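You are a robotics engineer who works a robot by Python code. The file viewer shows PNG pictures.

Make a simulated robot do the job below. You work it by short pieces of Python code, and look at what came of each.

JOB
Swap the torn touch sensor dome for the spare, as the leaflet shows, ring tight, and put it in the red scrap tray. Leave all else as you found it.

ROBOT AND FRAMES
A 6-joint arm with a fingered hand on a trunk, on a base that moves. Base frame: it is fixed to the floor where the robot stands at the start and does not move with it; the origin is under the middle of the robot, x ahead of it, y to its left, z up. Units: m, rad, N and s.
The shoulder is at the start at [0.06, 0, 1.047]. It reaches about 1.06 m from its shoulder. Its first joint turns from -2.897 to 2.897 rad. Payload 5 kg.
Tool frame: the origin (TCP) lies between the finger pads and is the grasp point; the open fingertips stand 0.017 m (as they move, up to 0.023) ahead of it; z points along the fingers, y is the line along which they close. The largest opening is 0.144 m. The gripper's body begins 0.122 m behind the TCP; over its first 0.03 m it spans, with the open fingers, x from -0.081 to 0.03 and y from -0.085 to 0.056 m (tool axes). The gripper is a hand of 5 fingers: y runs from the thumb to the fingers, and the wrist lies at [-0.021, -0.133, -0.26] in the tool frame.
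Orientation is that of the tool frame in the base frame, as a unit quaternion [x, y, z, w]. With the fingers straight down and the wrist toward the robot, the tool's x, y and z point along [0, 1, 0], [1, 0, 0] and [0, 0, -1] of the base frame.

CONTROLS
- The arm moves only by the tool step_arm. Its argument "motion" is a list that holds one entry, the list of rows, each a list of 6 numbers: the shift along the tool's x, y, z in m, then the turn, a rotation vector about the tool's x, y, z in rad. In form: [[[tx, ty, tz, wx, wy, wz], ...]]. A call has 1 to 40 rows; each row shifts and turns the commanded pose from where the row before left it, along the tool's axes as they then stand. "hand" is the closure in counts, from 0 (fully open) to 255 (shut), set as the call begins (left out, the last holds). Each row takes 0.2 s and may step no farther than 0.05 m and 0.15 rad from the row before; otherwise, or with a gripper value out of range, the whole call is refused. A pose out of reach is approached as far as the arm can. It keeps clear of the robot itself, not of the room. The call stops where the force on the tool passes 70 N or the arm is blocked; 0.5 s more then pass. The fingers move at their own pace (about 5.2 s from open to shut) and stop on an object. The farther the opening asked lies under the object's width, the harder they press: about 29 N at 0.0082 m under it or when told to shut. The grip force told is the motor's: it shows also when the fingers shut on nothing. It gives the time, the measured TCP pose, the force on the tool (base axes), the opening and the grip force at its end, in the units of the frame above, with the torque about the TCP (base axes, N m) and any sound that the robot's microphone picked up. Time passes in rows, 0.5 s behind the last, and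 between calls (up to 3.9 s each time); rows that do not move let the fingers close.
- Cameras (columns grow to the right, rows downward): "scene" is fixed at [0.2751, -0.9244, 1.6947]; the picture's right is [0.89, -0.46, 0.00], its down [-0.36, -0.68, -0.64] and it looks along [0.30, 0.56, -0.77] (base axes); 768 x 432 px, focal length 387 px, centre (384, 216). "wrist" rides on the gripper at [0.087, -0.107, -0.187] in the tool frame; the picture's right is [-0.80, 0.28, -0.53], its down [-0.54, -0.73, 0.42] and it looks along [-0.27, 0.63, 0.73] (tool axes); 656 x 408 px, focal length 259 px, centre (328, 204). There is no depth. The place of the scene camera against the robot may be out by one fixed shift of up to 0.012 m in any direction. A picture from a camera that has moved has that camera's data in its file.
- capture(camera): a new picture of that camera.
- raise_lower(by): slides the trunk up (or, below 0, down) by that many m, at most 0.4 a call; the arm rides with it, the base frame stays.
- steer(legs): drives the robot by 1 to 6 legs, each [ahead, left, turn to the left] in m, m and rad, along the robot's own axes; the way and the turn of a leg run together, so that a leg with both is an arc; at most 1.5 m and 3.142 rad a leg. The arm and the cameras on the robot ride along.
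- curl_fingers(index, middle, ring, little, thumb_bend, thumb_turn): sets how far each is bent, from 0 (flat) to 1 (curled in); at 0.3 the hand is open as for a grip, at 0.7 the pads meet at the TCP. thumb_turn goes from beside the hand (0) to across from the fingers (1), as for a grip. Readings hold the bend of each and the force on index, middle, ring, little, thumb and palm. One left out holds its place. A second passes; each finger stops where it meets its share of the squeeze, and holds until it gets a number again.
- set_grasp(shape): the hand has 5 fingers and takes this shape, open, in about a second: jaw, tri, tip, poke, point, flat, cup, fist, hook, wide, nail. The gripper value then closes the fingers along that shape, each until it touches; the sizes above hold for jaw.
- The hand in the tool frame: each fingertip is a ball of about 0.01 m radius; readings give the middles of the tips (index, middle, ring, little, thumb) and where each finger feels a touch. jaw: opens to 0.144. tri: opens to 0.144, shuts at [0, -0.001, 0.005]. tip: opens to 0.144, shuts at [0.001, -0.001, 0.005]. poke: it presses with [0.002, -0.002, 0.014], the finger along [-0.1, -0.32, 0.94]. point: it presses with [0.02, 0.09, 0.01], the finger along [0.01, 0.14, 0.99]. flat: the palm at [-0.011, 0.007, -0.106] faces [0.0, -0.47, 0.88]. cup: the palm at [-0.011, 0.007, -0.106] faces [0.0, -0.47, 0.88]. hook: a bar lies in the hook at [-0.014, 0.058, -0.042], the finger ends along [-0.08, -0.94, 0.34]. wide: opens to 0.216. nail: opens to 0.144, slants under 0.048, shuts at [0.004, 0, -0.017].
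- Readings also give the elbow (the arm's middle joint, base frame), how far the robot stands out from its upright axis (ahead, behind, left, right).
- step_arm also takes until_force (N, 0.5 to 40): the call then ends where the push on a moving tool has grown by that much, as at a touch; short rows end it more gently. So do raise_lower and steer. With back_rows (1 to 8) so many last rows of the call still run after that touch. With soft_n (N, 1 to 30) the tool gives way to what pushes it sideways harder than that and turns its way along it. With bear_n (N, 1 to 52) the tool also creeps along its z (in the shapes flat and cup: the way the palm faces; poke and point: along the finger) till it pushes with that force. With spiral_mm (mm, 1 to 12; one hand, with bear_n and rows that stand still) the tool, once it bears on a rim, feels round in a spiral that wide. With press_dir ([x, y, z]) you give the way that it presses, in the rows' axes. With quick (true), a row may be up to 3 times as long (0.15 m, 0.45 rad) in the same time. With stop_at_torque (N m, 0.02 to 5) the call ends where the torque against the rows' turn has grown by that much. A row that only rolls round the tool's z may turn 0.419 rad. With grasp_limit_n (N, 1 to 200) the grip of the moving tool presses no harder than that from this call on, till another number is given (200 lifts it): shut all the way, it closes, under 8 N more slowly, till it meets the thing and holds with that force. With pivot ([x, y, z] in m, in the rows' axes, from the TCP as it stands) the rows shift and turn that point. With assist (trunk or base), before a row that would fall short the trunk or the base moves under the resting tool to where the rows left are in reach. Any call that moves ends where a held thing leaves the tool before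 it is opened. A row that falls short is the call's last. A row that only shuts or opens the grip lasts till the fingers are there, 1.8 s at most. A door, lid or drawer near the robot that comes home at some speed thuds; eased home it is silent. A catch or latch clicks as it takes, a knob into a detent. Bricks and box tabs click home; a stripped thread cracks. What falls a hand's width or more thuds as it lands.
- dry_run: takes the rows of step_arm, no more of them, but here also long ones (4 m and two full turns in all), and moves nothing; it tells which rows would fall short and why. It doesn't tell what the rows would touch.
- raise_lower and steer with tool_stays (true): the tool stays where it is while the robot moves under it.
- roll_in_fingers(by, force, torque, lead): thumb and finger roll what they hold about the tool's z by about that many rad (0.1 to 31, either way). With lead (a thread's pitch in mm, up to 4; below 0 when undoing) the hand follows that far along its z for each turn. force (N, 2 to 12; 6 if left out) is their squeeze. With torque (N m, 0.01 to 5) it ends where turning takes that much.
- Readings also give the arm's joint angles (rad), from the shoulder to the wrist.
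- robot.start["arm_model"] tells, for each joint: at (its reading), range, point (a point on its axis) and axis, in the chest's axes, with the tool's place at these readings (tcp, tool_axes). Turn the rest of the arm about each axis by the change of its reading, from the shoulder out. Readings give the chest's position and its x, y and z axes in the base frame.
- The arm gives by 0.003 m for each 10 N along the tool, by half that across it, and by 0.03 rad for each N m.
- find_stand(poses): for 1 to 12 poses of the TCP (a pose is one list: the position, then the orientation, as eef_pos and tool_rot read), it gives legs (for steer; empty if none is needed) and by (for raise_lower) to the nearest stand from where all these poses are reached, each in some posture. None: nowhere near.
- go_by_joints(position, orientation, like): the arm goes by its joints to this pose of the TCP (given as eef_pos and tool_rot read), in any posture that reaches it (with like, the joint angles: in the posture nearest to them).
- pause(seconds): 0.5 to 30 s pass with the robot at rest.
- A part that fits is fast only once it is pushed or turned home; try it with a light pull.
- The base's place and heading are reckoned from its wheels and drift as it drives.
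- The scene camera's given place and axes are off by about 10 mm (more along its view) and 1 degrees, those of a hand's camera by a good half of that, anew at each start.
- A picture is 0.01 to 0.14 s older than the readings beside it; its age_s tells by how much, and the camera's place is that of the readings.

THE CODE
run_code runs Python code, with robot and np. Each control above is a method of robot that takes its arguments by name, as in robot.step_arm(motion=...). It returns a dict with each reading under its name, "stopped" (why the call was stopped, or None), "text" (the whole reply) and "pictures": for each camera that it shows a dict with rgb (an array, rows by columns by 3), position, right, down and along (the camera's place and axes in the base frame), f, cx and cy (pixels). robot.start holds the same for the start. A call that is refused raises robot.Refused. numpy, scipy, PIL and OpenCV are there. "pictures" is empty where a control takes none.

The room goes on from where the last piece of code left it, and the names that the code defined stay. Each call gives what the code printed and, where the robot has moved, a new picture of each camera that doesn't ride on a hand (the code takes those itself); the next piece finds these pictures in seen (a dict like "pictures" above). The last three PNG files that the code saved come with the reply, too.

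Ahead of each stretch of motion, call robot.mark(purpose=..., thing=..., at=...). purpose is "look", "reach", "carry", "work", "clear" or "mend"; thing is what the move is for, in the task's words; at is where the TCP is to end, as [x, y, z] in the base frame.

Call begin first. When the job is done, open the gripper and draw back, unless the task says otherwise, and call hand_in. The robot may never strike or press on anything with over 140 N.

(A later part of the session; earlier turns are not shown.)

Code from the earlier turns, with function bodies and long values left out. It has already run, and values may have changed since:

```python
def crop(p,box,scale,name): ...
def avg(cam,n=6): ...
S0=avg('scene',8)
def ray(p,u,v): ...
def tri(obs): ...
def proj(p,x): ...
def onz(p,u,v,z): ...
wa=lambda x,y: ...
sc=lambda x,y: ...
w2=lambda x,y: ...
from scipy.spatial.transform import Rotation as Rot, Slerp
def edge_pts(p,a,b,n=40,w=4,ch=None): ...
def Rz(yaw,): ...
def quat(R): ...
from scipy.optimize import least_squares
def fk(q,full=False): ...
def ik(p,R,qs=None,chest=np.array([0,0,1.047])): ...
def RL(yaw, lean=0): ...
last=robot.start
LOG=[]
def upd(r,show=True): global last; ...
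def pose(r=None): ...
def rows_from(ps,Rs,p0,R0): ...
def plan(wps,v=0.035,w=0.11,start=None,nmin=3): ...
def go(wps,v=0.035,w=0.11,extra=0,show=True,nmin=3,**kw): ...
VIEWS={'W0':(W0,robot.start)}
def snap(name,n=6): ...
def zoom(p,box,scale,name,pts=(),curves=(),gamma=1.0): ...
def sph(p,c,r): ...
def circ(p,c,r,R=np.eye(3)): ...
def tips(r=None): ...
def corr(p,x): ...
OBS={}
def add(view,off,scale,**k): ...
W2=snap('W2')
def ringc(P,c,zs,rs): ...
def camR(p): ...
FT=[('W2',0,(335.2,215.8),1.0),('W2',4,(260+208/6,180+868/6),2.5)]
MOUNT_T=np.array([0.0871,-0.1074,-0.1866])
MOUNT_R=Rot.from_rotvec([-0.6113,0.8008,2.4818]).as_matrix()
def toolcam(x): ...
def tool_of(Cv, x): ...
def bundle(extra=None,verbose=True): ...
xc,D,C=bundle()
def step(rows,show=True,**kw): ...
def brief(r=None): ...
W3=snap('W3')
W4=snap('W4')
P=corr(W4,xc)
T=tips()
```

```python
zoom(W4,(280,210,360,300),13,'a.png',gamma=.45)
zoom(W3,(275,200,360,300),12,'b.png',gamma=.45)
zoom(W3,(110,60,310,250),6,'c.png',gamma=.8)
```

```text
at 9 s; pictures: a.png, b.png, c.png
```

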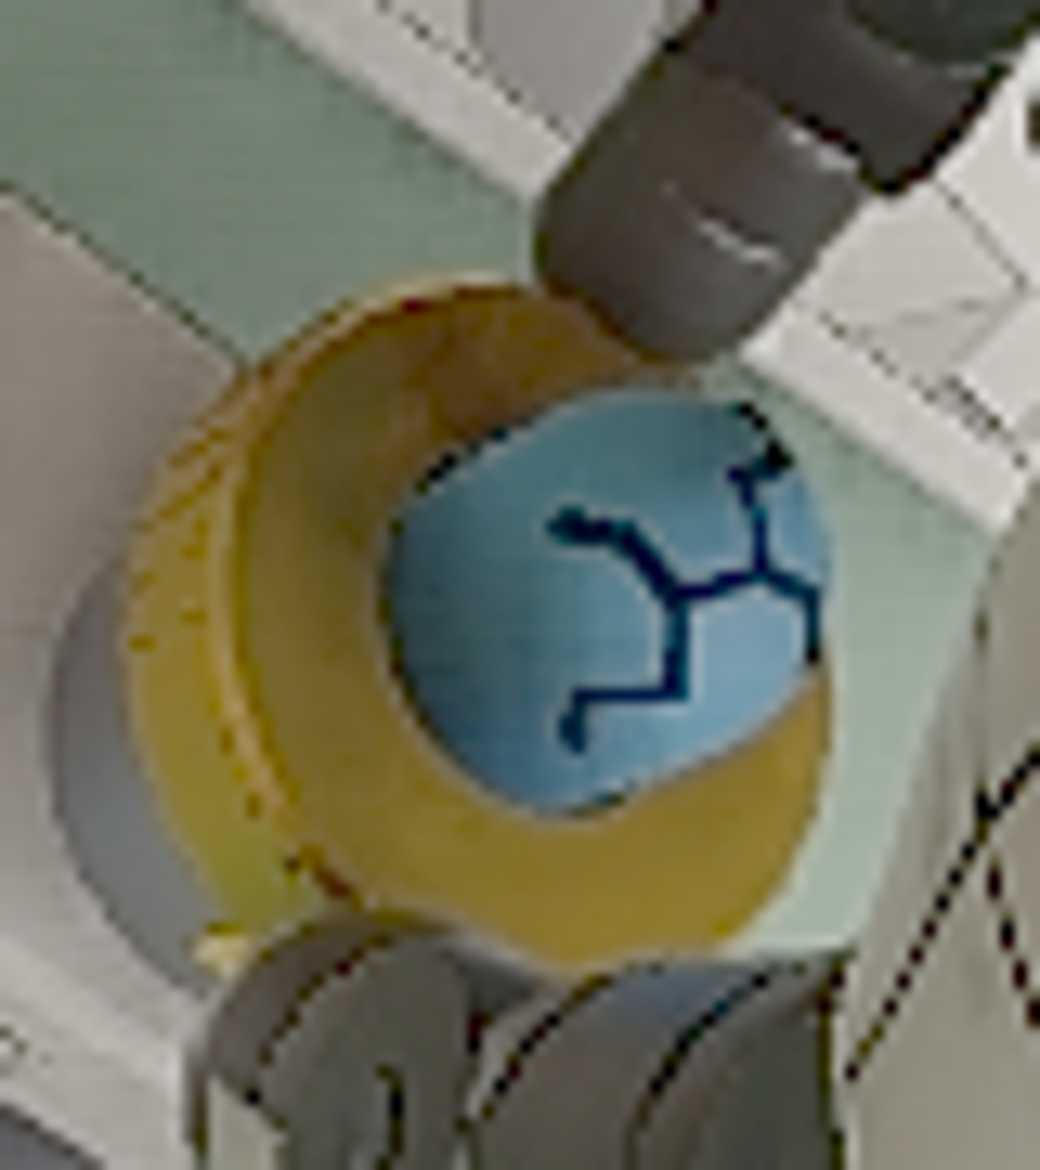

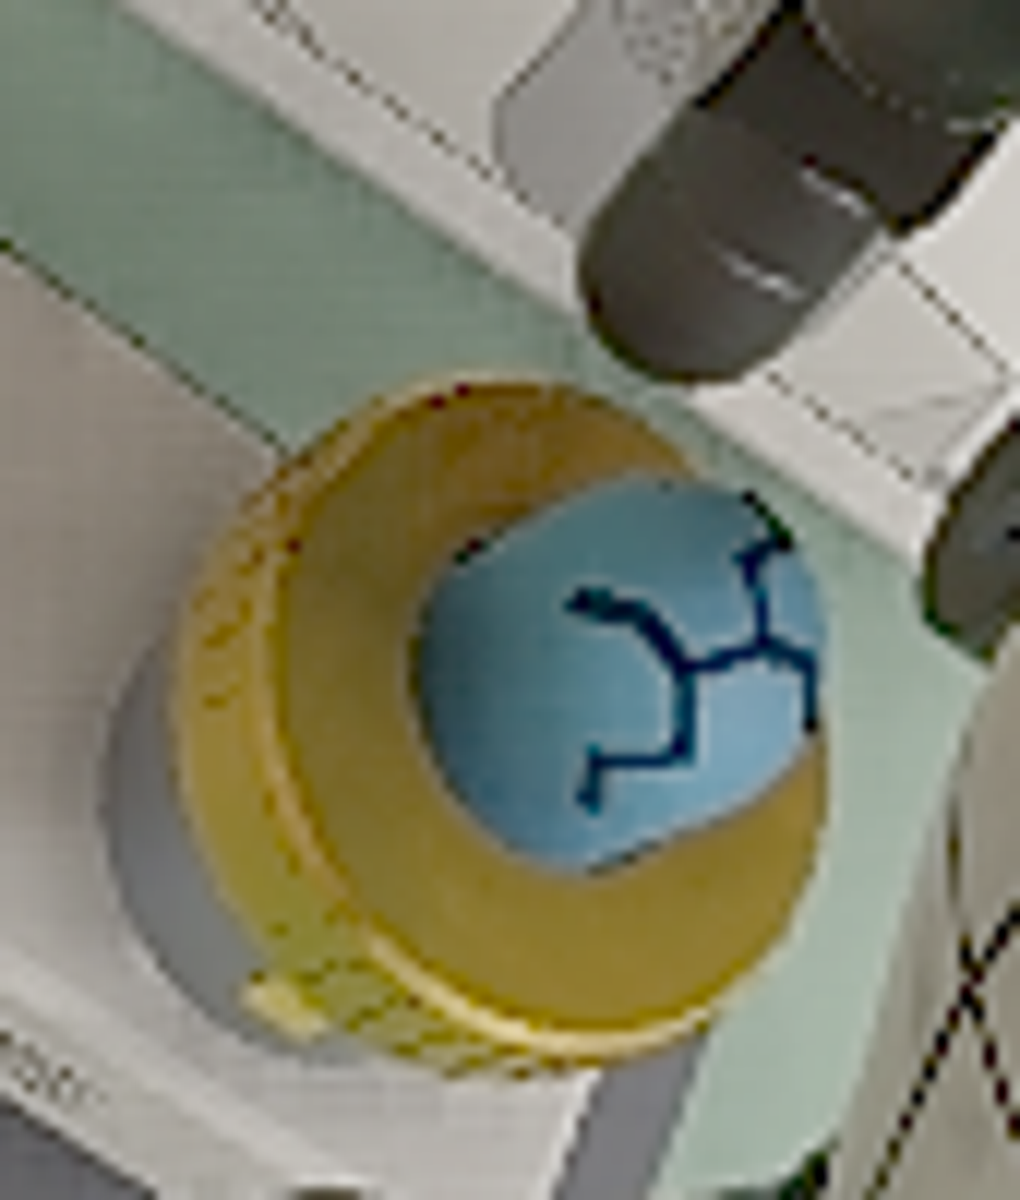

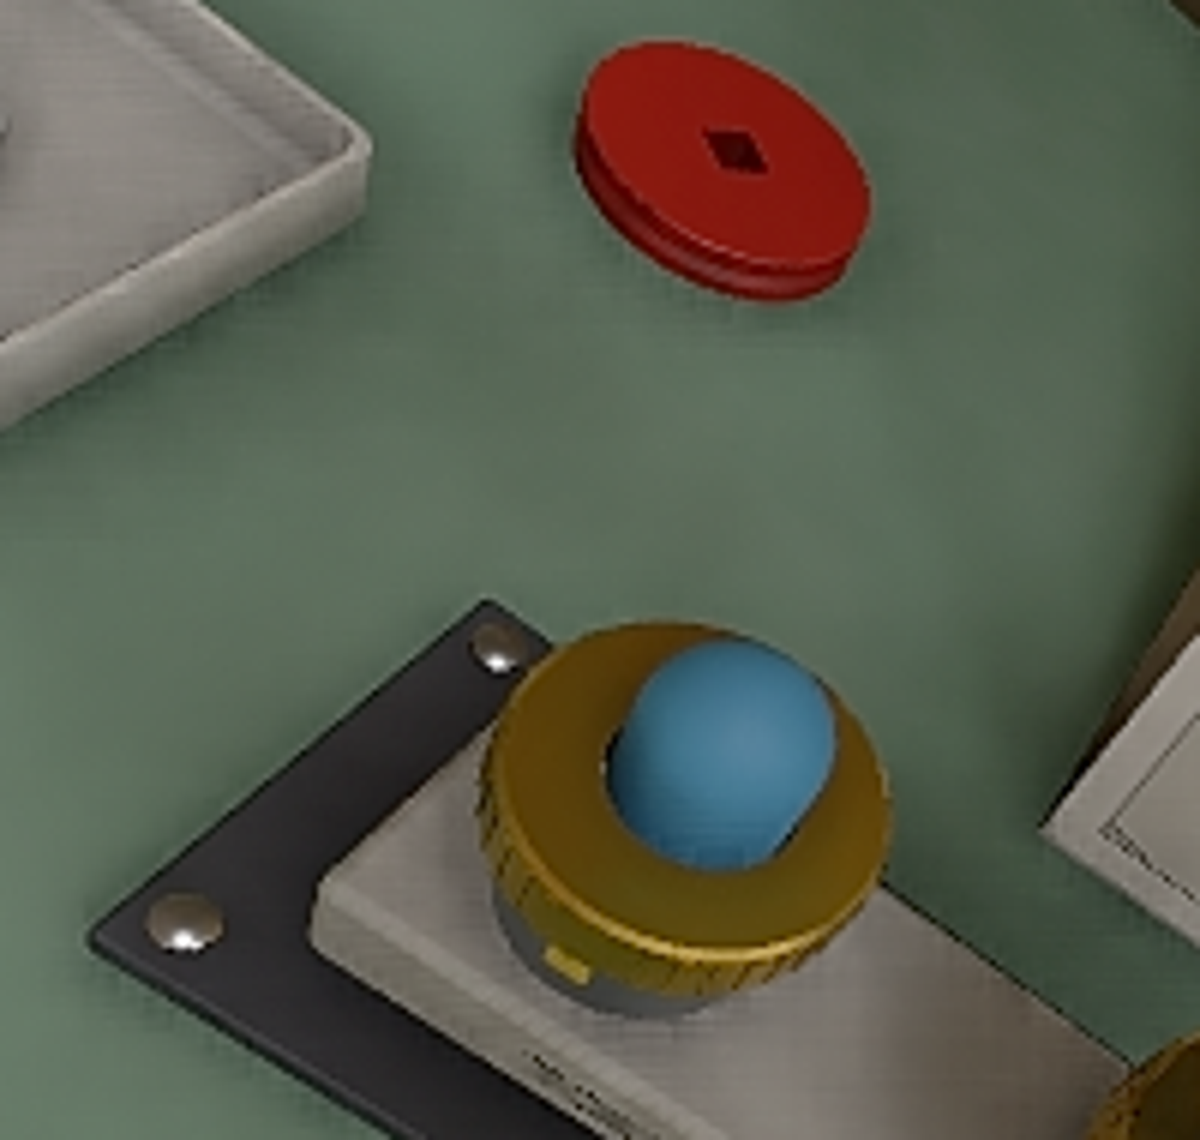

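```python
add('W3',(110,60),6,red=(735,151),tC=(375,143),BL=(486,597),sBL=(499,647),sFL=(184,922),FL=(82,938),lBL=(1038,829),dO=(730,743))
add('W3',(275,200),12,dT=(674,655))
add('W3',(260,200),8,sFR=(434,1000))
FT=[('W2',0,(335.2,215.8),.7),('W3',0,(275+693/12,200+270/12),.7),('W4',0,(280+658/13,210+240/13),.7),('W2',4,(260+208/6,180+868/6),2.5)]
ringtop=np.array([(520,374),(620,402),(690,460),(830,770),(805,900),(740,1000),(600,1058),(480,1030),(380,955),(300,830),(262,680),(290,520),(400,405)])/12+[275,200]
ringbot=np.array([(172,720),(190,850),(255,960),(370,1050),(480,1080),(195,580)])/12+[275,200]
def fitcirc(p,uv,r=None,z=None,c0=None):
    def f(x):
        zz=x[2] if z is None else z; rr=x[3] if r is None else r
        return np.r_[[np.linalg.norm(onz(p,*u,zz)[:2]-x[:2])-rr for u in uv],(x[2]-zz),(x[3]-rr)]
    s=least_squares(f,np.r_[c0,.02],x_scale=.001);return s.x,np.abs(s.fun).max()
def extra(x,D,C):
    p,R=tool_of(C['W3'],x);c=R.T@(D['dT']-[0,0,.018]-p)
    return [np.array([c[0]/.001,(c[1]-.0038)/.0004])]
xc,D,C=bundle(extra)
p,R=tool_of(C['W3'],xc)
for uv in (ringtop,ringbot):
  for r in (.0245,.025,.0255):
    c,e=fitcirc(C['W3'],uv,r=r,c0=D['dT']);print(c,e,R.T@(c[:3]-p))
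print(R.T@(D['dT']-p))
```

```text
wrist [ 0.002   0.0004  0.0086 -0.0035  0.0088 -0.0126] [0.001  0.0011 0.0013 0.0041 0.0039 0.0038]
scene [-0.0033 -0.0026  0.0198  0.0157 -0.0082  0.0005]
W0 tool fit [ 0.4182 -0.2978  1.0675] read [0.4196, -0.2977, 1.0659]
W1 tool fit [ 0.6305 -0.1242  0.9898] read [0.629, -0.1247, 0.9906]
W2 tool fit [ 0.689  -0.0934  0.9631] read [0.6899, -0.0929, 0.9642]
W3 tool fit [ 0.6888 -0.0951  0.9177] read [0.6889, -0.0944, 0.9179]
FL [0.6641 0.0544 0.851 ] [0.0012 0.0013 0.0014] [0.0, 0.4, 0.3, 0.1, 0.3]
FR [ 0.6501 -0.1445  0.8509] [0.0011 0.0009 0.0014] [0.2, 0.1, 0.4]
BR [ 0.7297 -0.1506  0.8511] [0.0012 0.001  0.0014] [0.3, 0.2, 0.3, 0.2]
sFL [0.671  0.0461 0.8553] [0.0012 0.0012 0.0014] [0.2, 0.1, 0.1, 0.2]
sFR [ 0.6575 -0.1382  0.8553] [0.0011 0.0009 0.0014] [0.2, 0.5, 0.2, 0.2]
sBR [ 0.7212 -0.1427  0.8553] [0.0013 0.001  0.0014] [0.3, 0.1, 0.2]
dT [ 0.6924 -0.0966  0.9258] [0.0008 0.0008 0.0011] [0.5, 0.1, 0.1, 0.3, 0.3]
dO [ 0.6981 -0.0007  0.9261] [0.0011 0.001  0.0012] [0.6, 0.2, 0.4, 0.5, 0.5]
mT [ 0.674  -0.0958  0.8818] [0.0012 0.0009 0.0016] [0.2, 0.1]
mO [0.6805 0.0006 0.8823] [0.0013 0.0011 0.0018] [0.2, 0.1]
lBL [ 0.7664 -0.0508  0.8533] [0.0014 0.001  0.0018] [0.3, 0.2, 0.1, 0.2]
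red [0.8628 0.0739 0.86  ] [0.0021 0.0015 0.0019] [0.2, 0.2, 0.2, 0.1, 0.2]
blue [0.8901 0.1738 0.86  ] [0.0025 0.0021 0.0019] [0.2, 0.0, 0.1]
dS [0.7584 0.1603 0.8721] [0.0025 0.0025 0.003 ] [0.4, 0.1]
tA [0.7204 0.2121 0.8648] [0.0019 0.0023 0.0018] [0.8, 0.2]
tB [0.8051 0.2082 0.8648] [0.0022 0.0023 0.0018] [0.2, 0.3, 0.3]
tC [0.801  0.1104 0.8648] [0.0019 0.0016 0.0018] [0.1, 0.5, 0.1, 0.1, 0.4]
tD [0.7144 0.1153 0.8648] [0.0015 0.0016 0.0018] [0.6, 0.4, 0.8, 0.5]
lTR [ 0.9027 -0.4763  1.1119] [0.003  0.0021 0.0021] [0.0, 0.0]
barh [ 0.6447 -0.3276  0.8595] [0.0017 0.0013 0.0019] [0.0, 0.0]
barh2 [ 0.5873 -0.3278  0.8575] [0.0015 0.0014 0.0018] [0.3, 0.2]
tray [ 0.5491 -0.8185  0.865 ] [0.003  0.0037 0.0028] [0.1, 0.1]
hex2 [ 0.5572 -0.1865  0.8492] [0.0012 0.0011 0.0017] [0.1, 0.1]
BL [0.7443 0.0493 0.851 ] [0.0014 0.0012 0.0014] [0.0, 0.1, 0.1]
sBL [0.7346 0.0415 0.8553] [0.0014 0.0012 0.0014] [0.1, 0.3, 0.2]
[ 0.6925 -0.096   0.9124  0.0245] 0.0005191504601368621 [-0.0009  0.0037  0.0053]
[ 0.6947 -0.0977  0.9086  0.025 ] 0.000529745369966212 [-0.0027  0.0058  0.0091]
[ 0.6968 -0.0995  0.9049  0.0255] 0.0005403402783898288 [-0.0044  0.008   0.0129]
[ 0.693  -0.0959  0.8981  0.0245] 0.00028756418939018813 [-0.0008  0.0041  0.0196]
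[ 0.6952 -0.0977  0.8941  0.025 ] 0.0002934328365480632 [-0.0026  0.0063  0.0237]
[ 0.6974 -0.0994  0.89    0.0255] 0.0002993014836622822 [-0.0043  0.0085  0.0278]
[-0.0015  0.0036 -0.0081]
at 9 s; pictures: none, as the robot has not moved
```

```python
robot.mark(purpose='reach',thing='ring of the torn touch sensor',at=[0.6923,-0.0957,0.9117])
step([[0]*6,[-.0003,.0018,.002,0,0,0],[-.0003,.0017,.004,0,0,0]],hand=146,show=False);brief()
step([[0]*6]*2,hand=255,grasp_limit_n=8,show=False);brief()
W5=snap('W5');P=corr(W5,xc)
zoom(P,(260,200,380,330),8,'a.png',gamma=.6)
```

```text
{'stopped': None, 't': 11.5, 'eef_pos': [0.6924, -0.0949, 0.9124], 'tool_rot': [0.707, 0.707, -0.001, 0.002], 'force': [0.9, -0.8, 1.1], 'torque': [-0.01, -0.02, -0.02], 'finger_gap': 0.0602, 'grip_force': 0.0, 'finger forces': [0.1, 0.0, 0.0, 0.0, 0.1, 0.0], 'joint angles': [0.229, 0.321, 0.0, 1.843, 0.279, 0.422, -0.654], "joints allow a turn about the tool's z of": [0.0, 0.0]} tips [0.0001, 0.0415, 0.006] [0.0005, -0.0423, 0.0035]
{'stopped': None, 't': 13.2, 'eef_pos': [0.6925, -0.0951, 0.9122], 'tool_rot': [0.707, 0.708, -0.001, 0.002], 'force': [-0.5, 0.3, -0.1], 'mean force': [0.03, -0.53, 0.25], 'torque': [-0.02, -0.02, 0.09], 'finger_gap': 0.046, 'grip_force': 8.0, 'finger forces': [7.1, 0.1, 0.0, 0.0, 7.2, 0.0], 'touch': [[-0.0013, 0.0251, 0.0051], None, None, None, [0.0005, -0.0237, 0.0043]], 'joint angles': [0.229, 0.321, 0.0, 1.843, 0.283, 0.422, -0.658], "joints allow a turn about the tool's z of": [0.0, 0.0]} tips [0.0011, 0.0324, 0.0051] [-0.0002, -0.0334, 0.0044]
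at 13 s; pictures: scene, a.png
```

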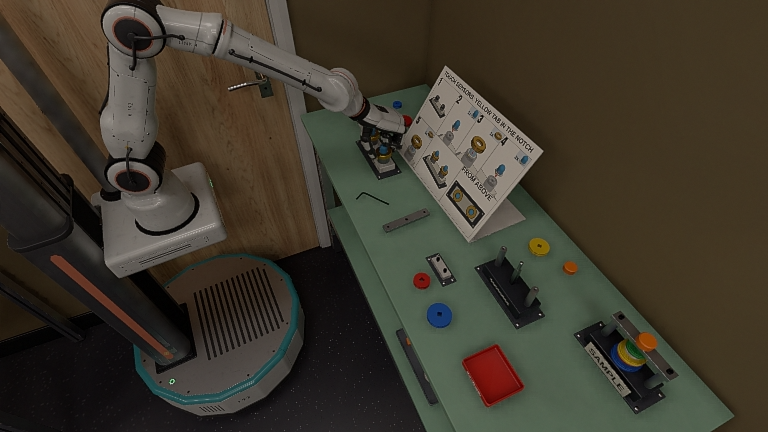

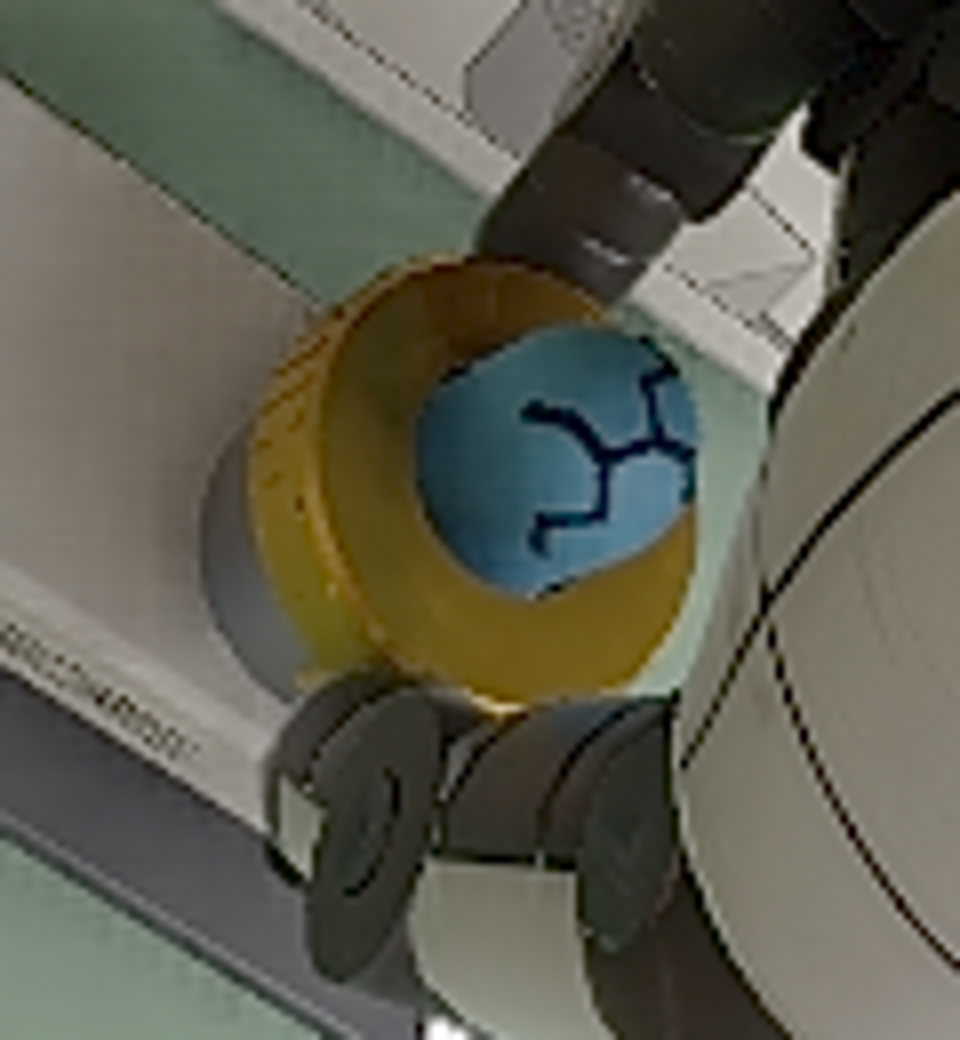

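```python
robot.mark(purpose='work',thing='ring of the torn touch sensor: unscrew',at=[0.6925,-0.0952,0.917])
upd(robot.roll_in_fingers(by=-3.1,force=9,lead=-2.0))
W6=snap('W6');P=corr(W6,xc)
zoom(P,(260,200,380,330),8,'a.png',gamma=.6)
```

```text
t: 14.4
eef_pos: [0.6926, -0.095, 0.9122]
tool_rot: [0.707, 0.708, -0.001, 0.002]
force: [0.3, -2.0, -0.4]
mean force: [0.13, -0.67, 0.01]
torque: [-0.02, 0.02, 0.05]
finger_gap: 0.0454
grip_force: 8.9
shape: tip
bend: [0.57, 1.0, 1.0, 1.0, 0.58, 1.0]
finger forces: [7.7, 0.0, 0.0, 0.0, 7.8, 0.1]
fingertips: [[0.0, 0.0341, 0.0046], [-0.0123, -0.0025, -0.0826], [-0.0346, -0.0074, -0.0938], [-0.0518, -0.0078, -0.1], [-0.0002, -0.0334, 0.0044]]
touch: [[-0.0005, 0.0249, 0.0052], -, -, -, [0.0011, -0.0244, 0.0043]]
joint angles: [0.229, 0.321, 0.0, 1.843, 0.283, 0.422, -0.658]
elbow: [0.205, -0.0348, 1.3726]
trunk travel left (down, up): [-0.456, 0.134]
robot x, y, heading: [0.0003, -0.0016, 0.0]
stands out: [0.761, 0.319, 0.319, 0.319]
chest position: [0.0015, 0.0012, 1.0467]
chest axes: [[1.0, 0.0, -0.0012], [0.0, 1.0, 0.0], [0.0012, 0.0, 1.0]]
fingers rolled: 0.0
strokes: 0
stopped: the wrist has no room to roll
at 14 s; pictures: scene, a.png
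```

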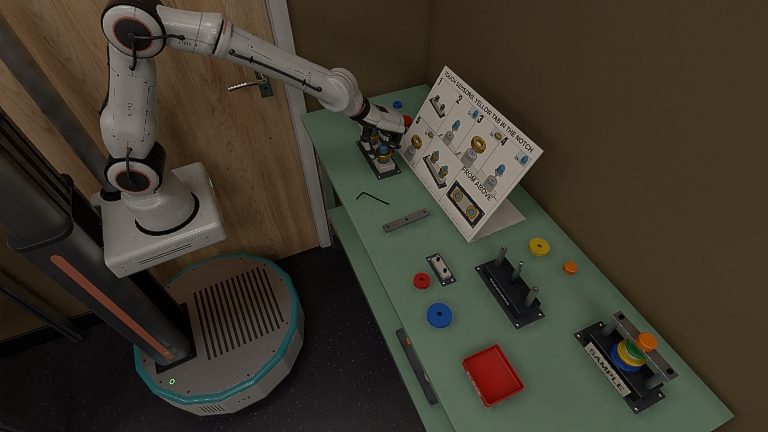

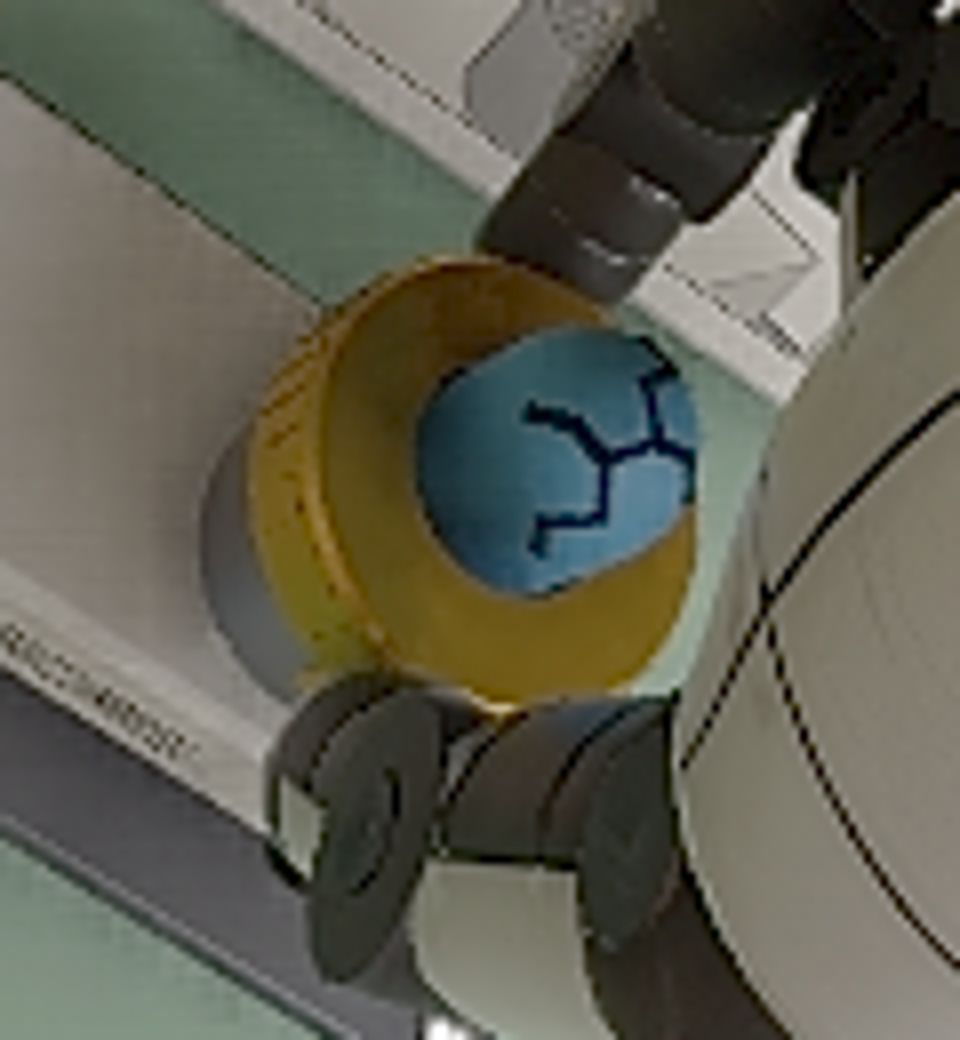

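```python
for a in (1.0,-1.0,-1.6): print(a,robot.dry_run(motion=[[[0,0,0,0,0,a/8]]*8])['text'])
qn=np.array(last['joint angles'])
def sweep(p,ch,q=qn):
    qc,_=ik(np.array(p),Rz(0),q,chest=np.array(ch));out={0:qc}
    for sg in (1,-1):
        q=qc
        for k in range(1,12):
            q,e=ik(np.array(p),Rz(sg*k*.1745),q,chest=np.array(ch))
            if e>1e-3: break
            out[sg*k]=q
    ks=sorted(out);return ks,np.array([out[k] for k in ks])
for p,h in [([.629,-.1247,.9906],1.047),([.6889,-.0944,.9179],1.047)]+[([.6925,-.095,.912],h) for h in (1.047,.97,.9,.85,.8,.75)]:
    ks,Q=sweep(p,[0,0,h]);print(p,h,ks[0],ks[-1],Q[ks.index(0)].round(2));print('   ',np.abs(np.diff(Q,axis=0)).max(1).round(2),ks.index(0))
```

```text
1.0 every row is in reach
fingertips at the last pose, as now bent (base frame): [[0.711, -0.123, 0.908], [0.681, -0.099, 0.995], [0.659, -0.108, 1.005], [0.644, -0.116, 1.012], [0.675, -0.067, 0.908]]
-1.0 every row is in reach
fingertips at the last pose, as now bent (base frame): [[0.71, -0.067, 0.907], [0.701, -0.104, 0.995], [0.718, -0.119, 1.006], [0.732, -0.129, 1.013], [0.675, -0.123, 0.908]]
-1.6 every row is in reach
fingertips at the last pose, as now bent (base frame): [[0.692, -0.062, 0.907], [0.704, -0.097, 0.996], [0.728, -0.101, 1.006], [0.745, -0.101, 1.013], [0.694, -0.128, 0.909]]
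[0.629, -0.1247, 0.9906] 1.047 -11 10 [ 0.32  0.1   0.    1.93  0.23  0.61 -0.76]
    [0.16 0.16 0.16 0.16 0.16 0.15 0.2  0.28 0.38 0.45 0.42 0.34 0.27 0.23
 0.2  0.18 0.17 0.17 0.18 0.18 0.2 ] 11
[0.6889, -0.0944, 0.9179] 1.047 -11 10 [ 0.23  0.31  0.    1.84  0.27  0.44 -0.65]
    [0.17 0.17 0.17 0.16 0.16 0.16 0.16 0.24 0.38 0.53 0.53 0.4  0.29 0.23
 0.19 0.17 0.17 0.17 0.17 0.18 0.19] 11
[0.6925, -0.095, 0.912] 1.047 -11 10 [ 0.23  0.33  0.    1.84  0.28  0.43 -0.66]
    [0.17 0.17 0.17 0.16 0.16 0.16 0.16 0.24 0.38 0.53 0.54 0.4  0.29 0.23
 0.19 0.17 0.17 0.17 0.17 0.18 0.19] 11
[0.6925, -0.095, 0.912] 0.97 -11 10 [ 0.23  0.24  0.    1.75  0.12  0.62 -0.58]
    [0.19 0.18 0.17 0.17 0.17 0.16 0.17 0.24 0.33 0.4  0.41 0.36 0.29 0.24
 0.21 0.19 0.18 0.18 0.18 0.2  0.23] 11
[0.6925, -0.095, 0.912] 0.9 -11 10 [ 0.23  0.19  0.    1.64  0.01  0.8  -0.56]
    [0.21 0.19 0.18 0.17 0.17 0.16 0.17 0.23 0.29 0.34 0.35 0.32 0.28 0.24
 0.22 0.2  0.19 0.19 0.21 0.24 0.37] 11
[0.6925, -0.095, 0.912] 0.85 -11 9 [ 0.23  0.18  0.    1.53 -0.06  0.94 -0.57]
    [0.25 0.21 0.19 0.18 0.17 0.15 0.17 0.22 0.27 0.3  0.31 0.3  0.27 0.24
 0.22 0.2  0.2  0.2  0.24 0.37] 11
[0.6925, -0.095, 0.912] 0.8 -11 8 [ 0.23  0.18  0.    1.41 -0.12  1.08 -0.58]
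    [0.38 0.25 0.21 0.19 0.17 0.15 0.16 0.2  0.24 0.27 0.28 0.28 0.26 0.24
 0.22 0.21 0.21 0.24 0.43] 11
[0.6925, -0.095, 0.912] 0.75 -10 6 [ 0.23  0.2   0.    1.26 -0.18  1.24 -0.61]
    [0.41 0.25 0.2  0.18 0.16 0.15 0.19 0.22 0.25 0.26 0.26 0.24 0.23 0.22
 0.21 0.24] 10
at 14 s; pictures: scene
```

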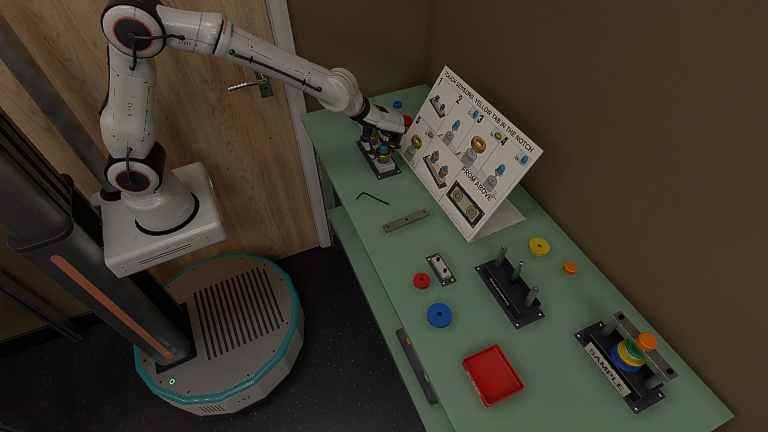

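```python
angs=[.04,.07,.1,.13,.15,.17,.17,.16,.13,.08]
step([[0,0,-a*.002/6.283,0,0,-a] for a in angs],hand=255,grasp_limit_n=14,stop_at_torque=1.0)
W7=snap('W7');P=corr(W7,xc)
zoom(P,(260,200,380,330),8,'a.png',gamma=.6)
zoom(P,(0,0,656,408),2,'b.png',pts=[proj(P,D[n]) for n in D])
```

```text
t: 17.0
eef_pos: [0.6931, -0.0954, 0.912]
tool_rot: [0.182, 0.983, 0.0, 0.002]
force: [-7.9, -0.2, 1.6]
torque: [-0.05, 0.08, -0.01]
finger_gap: 0.0433
grip_force: 13.9
shape: tip
bend: [0.58, 1.0, 1.0, 1.0, 0.58, 1.0]
finger forces: [12.6, 0.1, 0.0, 0.0, 15.1, 0.1]
fingertips: [[0.0002, 0.0304, 0.0049], [-0.0123, -0.0025, -0.0826], [-0.0346, -0.0074, -0.0938], [-0.0518, -0.0078, -0.1], [-0.0012, -0.0335, 0.0039]]
touch: [[-0.0002, 0.0243, 0.0051], -, -, -, [-0.0014, -0.0231, 0.0041]]
joint angles: [0.36, 0.674, 0.0, 1.302, 0.26, 1.478, -2.25]
elbow: [0.2959, -0.0881, 1.3007]
joints allow a turn about the tool's z of: [1.047, -0.698]
trunk travel left (down, up): [-0.456, 0.134]
robot x, y, heading: [0.0003, -0.0016, 0.0]
stands out: [0.786, 0.319, 0.319, 0.319]
chest position: [0.0012, 0.0011, 1.0467]
chest axes: [[1.0, 0.0, -0.0009], [0.0, 1.0, 0.0001], [0.0009, -0.0001, 1.0]]
at 17 s; pictures: scene, a.png, b.png
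```

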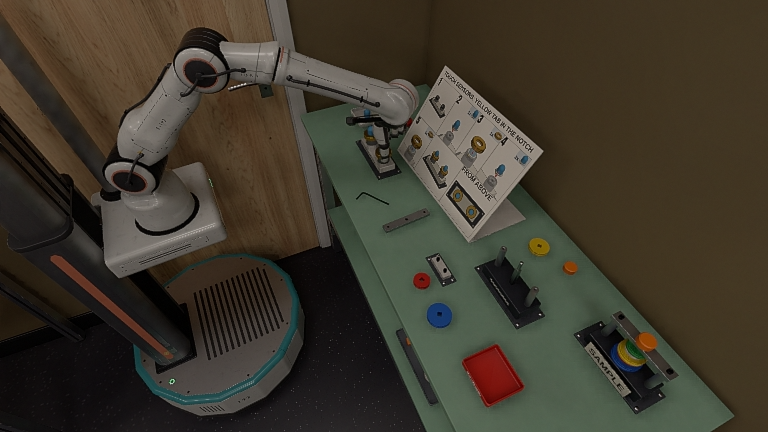

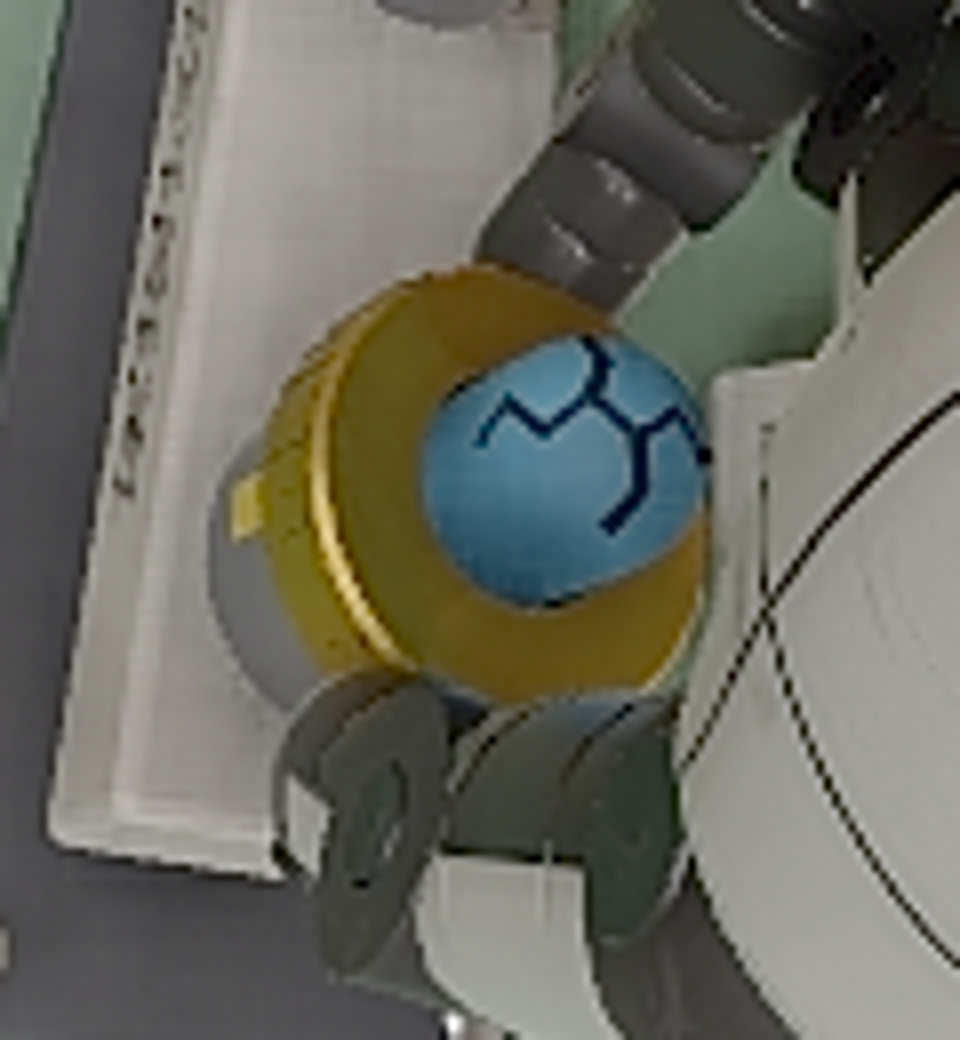

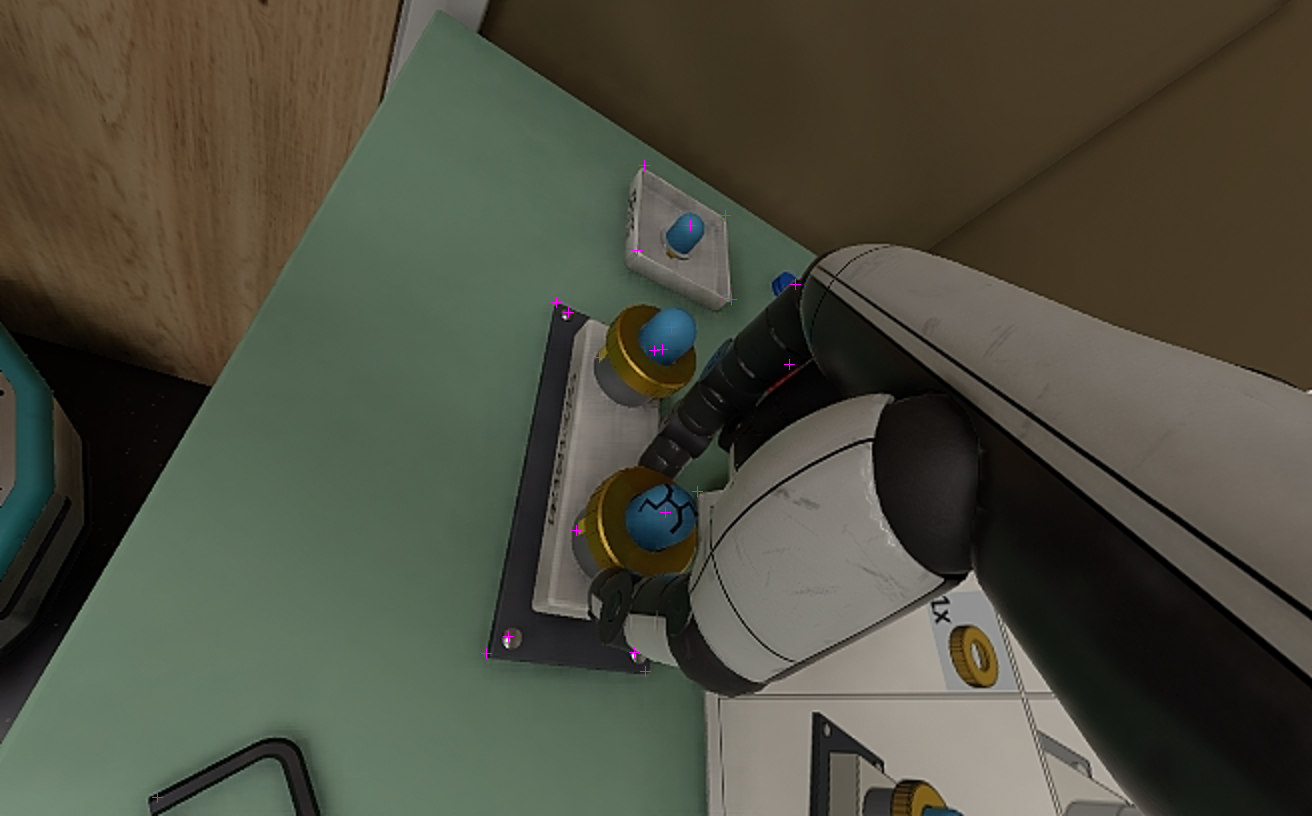

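```python
zoom(W7,(230,230,370,350),9,'a.png',gamma=.7)
zoom(W7,(265,70,405,210),8,'b.png',gamma=.7)
```

```text
at 17 s; pictures: a.png, b.png
```

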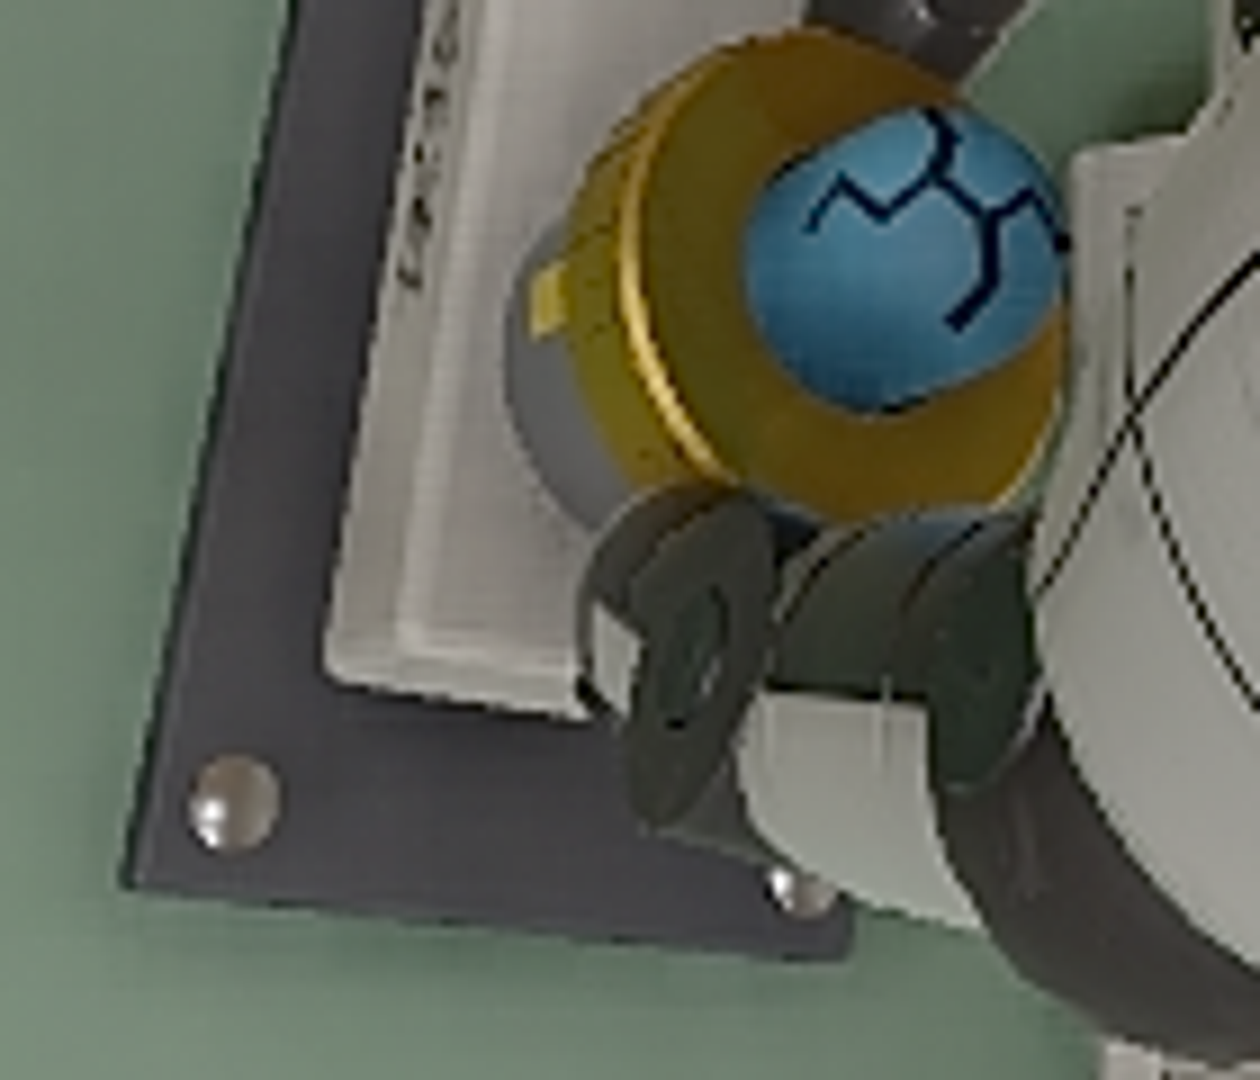

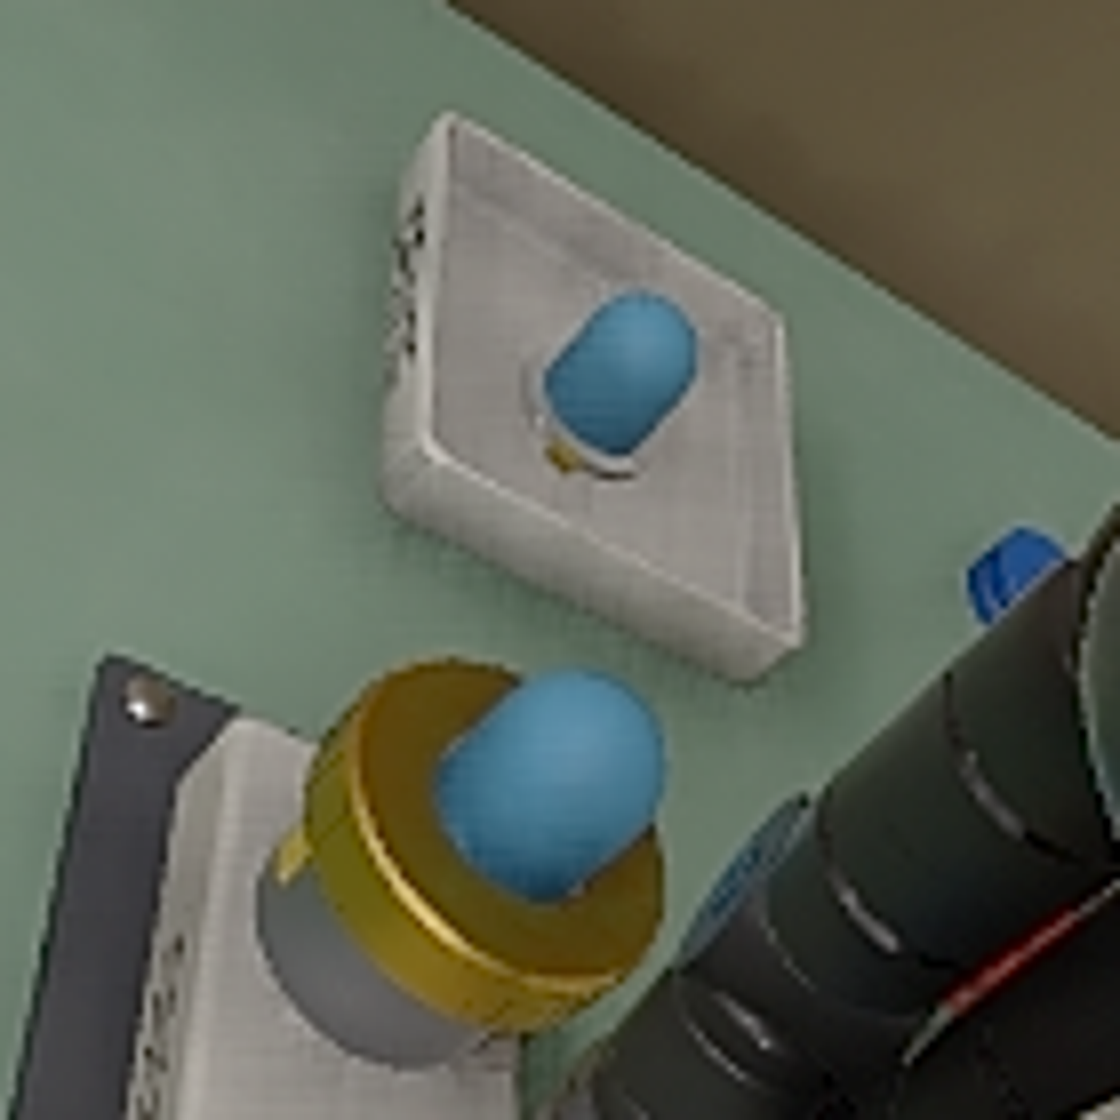

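```python
add('W7',(230,230),9,FR=(124,888),BR=(850,962),sFR=(234,803),sBR=(801,880),lBL=(1075,157),dT=(933,248),mT=(529,307),k1=(936,179),k2=(992,217),k3=(884,217),k4=(843,180))
add('W7',(265,70),8,FL=(104,650),sFL=(148,700),dO=(578,757),dS=(643,346),tA=(447,108),tB=(783,315),tC=(805,645),tD=(429,452),mO=(281,872))
add('W3',(275,200),12,k1=(683,667),k2=(765,645),k3=(683,756),k4=(594,760))
add('W2',(130,170),6,k1=(1055,597),k2=(1091,586),k3=(1056,634),k4=(1019,640))
add('W1',(135,140),7,k1=(1085,524),k2=(1121,520),k3=(1083,563),k4=(1050,568))
add('W2',(0,30),6,dS=(562,407))
def extra(x,D,C):
    p,R=tool_of(C['W3'],x);c=R.T@(D['dT']-[0,0,.018]-p)
    p,R=tool_of(C['W7'],x);c7=R.T@(D['dT']-[0,0,.018]-p)
    return [np.array([c[0]/.0015,(c[1]-.0036)/.0005,c7[0]/.0015,(c7[1]+.0003)/.0007])]
xc,D,C=bundle(extra)
for v in ('W3','W7'):
    p,R=tool_of(C[v],xc);print(R.T@(D['dT']-[0,0,.018]-p))
```

```text
wrist [ 0.0007  0.0015  0.0084  0.0009  0.0138 -0.0136] [0.0007 0.0008 0.0011 0.0028 0.0025 0.0032]
scene [-0.0041 -0.0041  0.0164  0.0142 -0.0063 -0.0029]
W0 tool fit [ 0.418  -0.2977  1.0673] read [0.4196, -0.2977, 1.0659]
W1 tool fit [ 0.6304 -0.1242  0.99  ] read [0.629, -0.1247, 0.9906]
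W2 tool fit [ 0.689  -0.0936  0.9636] read [0.6899, -0.0929, 0.9642]
W3 tool fit [ 0.6893 -0.0954  0.9181] read [0.6889, -0.0944, 0.9179]
W7 tool fit [ 0.6911 -0.0957  0.912 ] read [0.6931, -0.0954, 0.912]
FL [0.6642 0.0537 0.8516] [0.001  0.001  0.0013] [0.2, 0.4, 0.3, 0.2, 0.3, 0.5]
FR [ 0.6505 -0.1453  0.8514] [0.0008 0.0007 0.0013] [0.3, 0.5, 0.5, 0.3]
BR [ 0.7307 -0.151   0.8517] [0.0009 0.0008 0.0013] [0.3, 0.2, 0.2, 0.3, 0.3]
sFL [0.6712 0.0455 0.8553] [0.001  0.0009 0.0012] [0.2, 0.0, 0.2, 0.3, 0.8]
sFR [ 0.6584 -0.1384  0.8556] [0.0008 0.0007 0.0012] [0.2, 0.3, 0.3, 0.4, 0.3]
sBR [ 0.7223 -0.1432  0.8554] [0.0009 0.0007 0.0013] [0.4, 0.1, 0.2, 0.1]
dT [ 0.6927 -0.097   0.9257] [0.0007 0.0007 0.001 ] [0.3, 0.1, 0.3, 0.3, 0.5, 0.4]
dO [ 0.6985 -0.0009  0.926 ] [0.0009 0.0008 0.0011] [0.7, 0.1, 0.5, 0.5, 0.6, 0.8]
mT [ 0.6728 -0.0956  0.8843] [0.0009 0.0007 0.0014] [0.8, 0.2, 0.4]
mO [0.6806 0.0002 0.8827] [0.001  0.0009 0.0013] [0.2, 0.2, 0.1]
lBL [ 0.7683 -0.0514  0.8521] [0.0011 0.0008 0.0014] [0.2, 0.6, 0.1, 0.2, 0.3]
red [0.8637 0.0739 0.8603] [0.0018 0.0013 0.0017] [0.1, 0.2, 0.1, 0.1, 0.2]
blue [0.8908 0.1739 0.8603] [0.0022 0.0018 0.0017] [0.3, 0.0, 0.1]
dS [0.7579 0.1592 0.8732] [0.0016 0.0016 0.0017] [0.4, 0.3, 0.3, 0.1]
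tA [0.7199 0.2114 0.8645] [0.0017 0.0019 0.0015] [0.6, 0.6, 0.8]
tB [0.8059 0.2084 0.8643] [0.0019 0.0019 0.0015] [0.2, 0.5, 0.1, 0.6]
tC [0.8019 0.1106 0.8644] [0.0016 0.0013 0.0015] [0.1, 0.4, 0.2, 0.2, 0.3, 0.0]
tD [0.715  0.1151 0.8643] [0.0013 0.0013 0.0015] [0.5, 0.3, 0.7, 0.6, 0.4]
lTR [ 0.9042 -0.4765  1.1142] [0.0028 0.002  0.0016] [0.0, 0.0]
barh [ 0.6461 -0.3283  0.8596] [0.0015 0.0011 0.0018] [0.0, 0.0]
barh2 [ 0.5882 -0.3283  0.858 ] [0.0013 0.0013 0.0017] [0.3, 0.2]
tray [ 0.551  -0.8209  0.8658] [0.0027 0.0034 0.0024] [0.1, 0.1]
hex2 [ 0.558  -0.187   0.8492] [0.0009 0.0009 0.0015] [0.1, 0.1]
BL [0.7445 0.0488 0.8516] [0.0012 0.001  0.0013] [0.1, 0.1, 0.1]
sBL [0.735  0.0412 0.8554] [0.0011 0.001  0.0013] [0.1, 0.3, 0.2]
k1 [ 0.6877 -0.0942  0.9337] [0.0007 0.0007 0.0011] [0.3, 0.1, 0.1, 0.3]
k2 [ 0.6908 -0.098   0.9369] [0.0007 0.0007 0.0011] [0.2, 0.2, 0.2, 0.5]
k3 [ 0.6837 -0.0975  0.9311] [0.0007 0.0007 0.0011] [0.0, 0.1, 0.2, 0.2]
k4 [ 0.6818 -0.0935  0.9275] [0.0007 0.0007 0.0011] [0.1, 0.3, 0.3, 0.3]
[-0.0016  0.0035  0.0105]
[-0.002  -0.0006  0.0044]
at 17 s; pictures: none, as the robot has not moved
```

```python
upd(robot.roll_in_fingers(by=-4.0,force=10,lead=-2.0))
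W8=snap('W8');P=corr(W8,xc)
zoom(P,(260,200,380,330),8,'a.png',gamma=.6)
```

```text
t: 59.0
eef_pos: [0.6931, -0.0954, 0.9151]
tool_rot: [0.1, 0.995, -0.002, 0.004]
force: [0.0, 0.0, 0.0]
mean force: [0.0, -0.19, -0.13]
torque: [-0.02, 0.01, -0.02]
finger_gap: 0.0552
grip_force: 0.0
shape: tip
bend: [0.53, 0.93, 0.96, 0.97, 0.55, 1.0]
finger forces: [0.0, 0.0, 0.0, 0.1, 0.1, 0.1]
fingertips: [[-0.0002, 0.0386, 0.0056], [-0.0121, -0.0048, -0.0679], [-0.0357, -0.01, -0.0809], [-0.052, -0.0109, -0.0892], [-0.0007, -0.0397, 0.0045]]
joint angles: [0.351, 0.735, 0.0, 1.194, 0.164, 1.632, -2.4]
elbow: [0.3107, -0.0914, 1.2839]
trunk travel left (down, up): [-0.456, 0.134]
robot x, y, heading: [0.0003, -0.0016, 0.0]
stands out: [0.786, 0.319, 0.319, 0.319]
chest position: [0.0012, -0.0003, 1.0469]
chest axes: [[1.0, 0.0, -0.0015], [0.0, 1.0, 0.0002], [0.0015, -0.0002, 1.0]]
fingers rolled: -3.997
strokes: 4
at 59 s; pictures: scene, a.png
```

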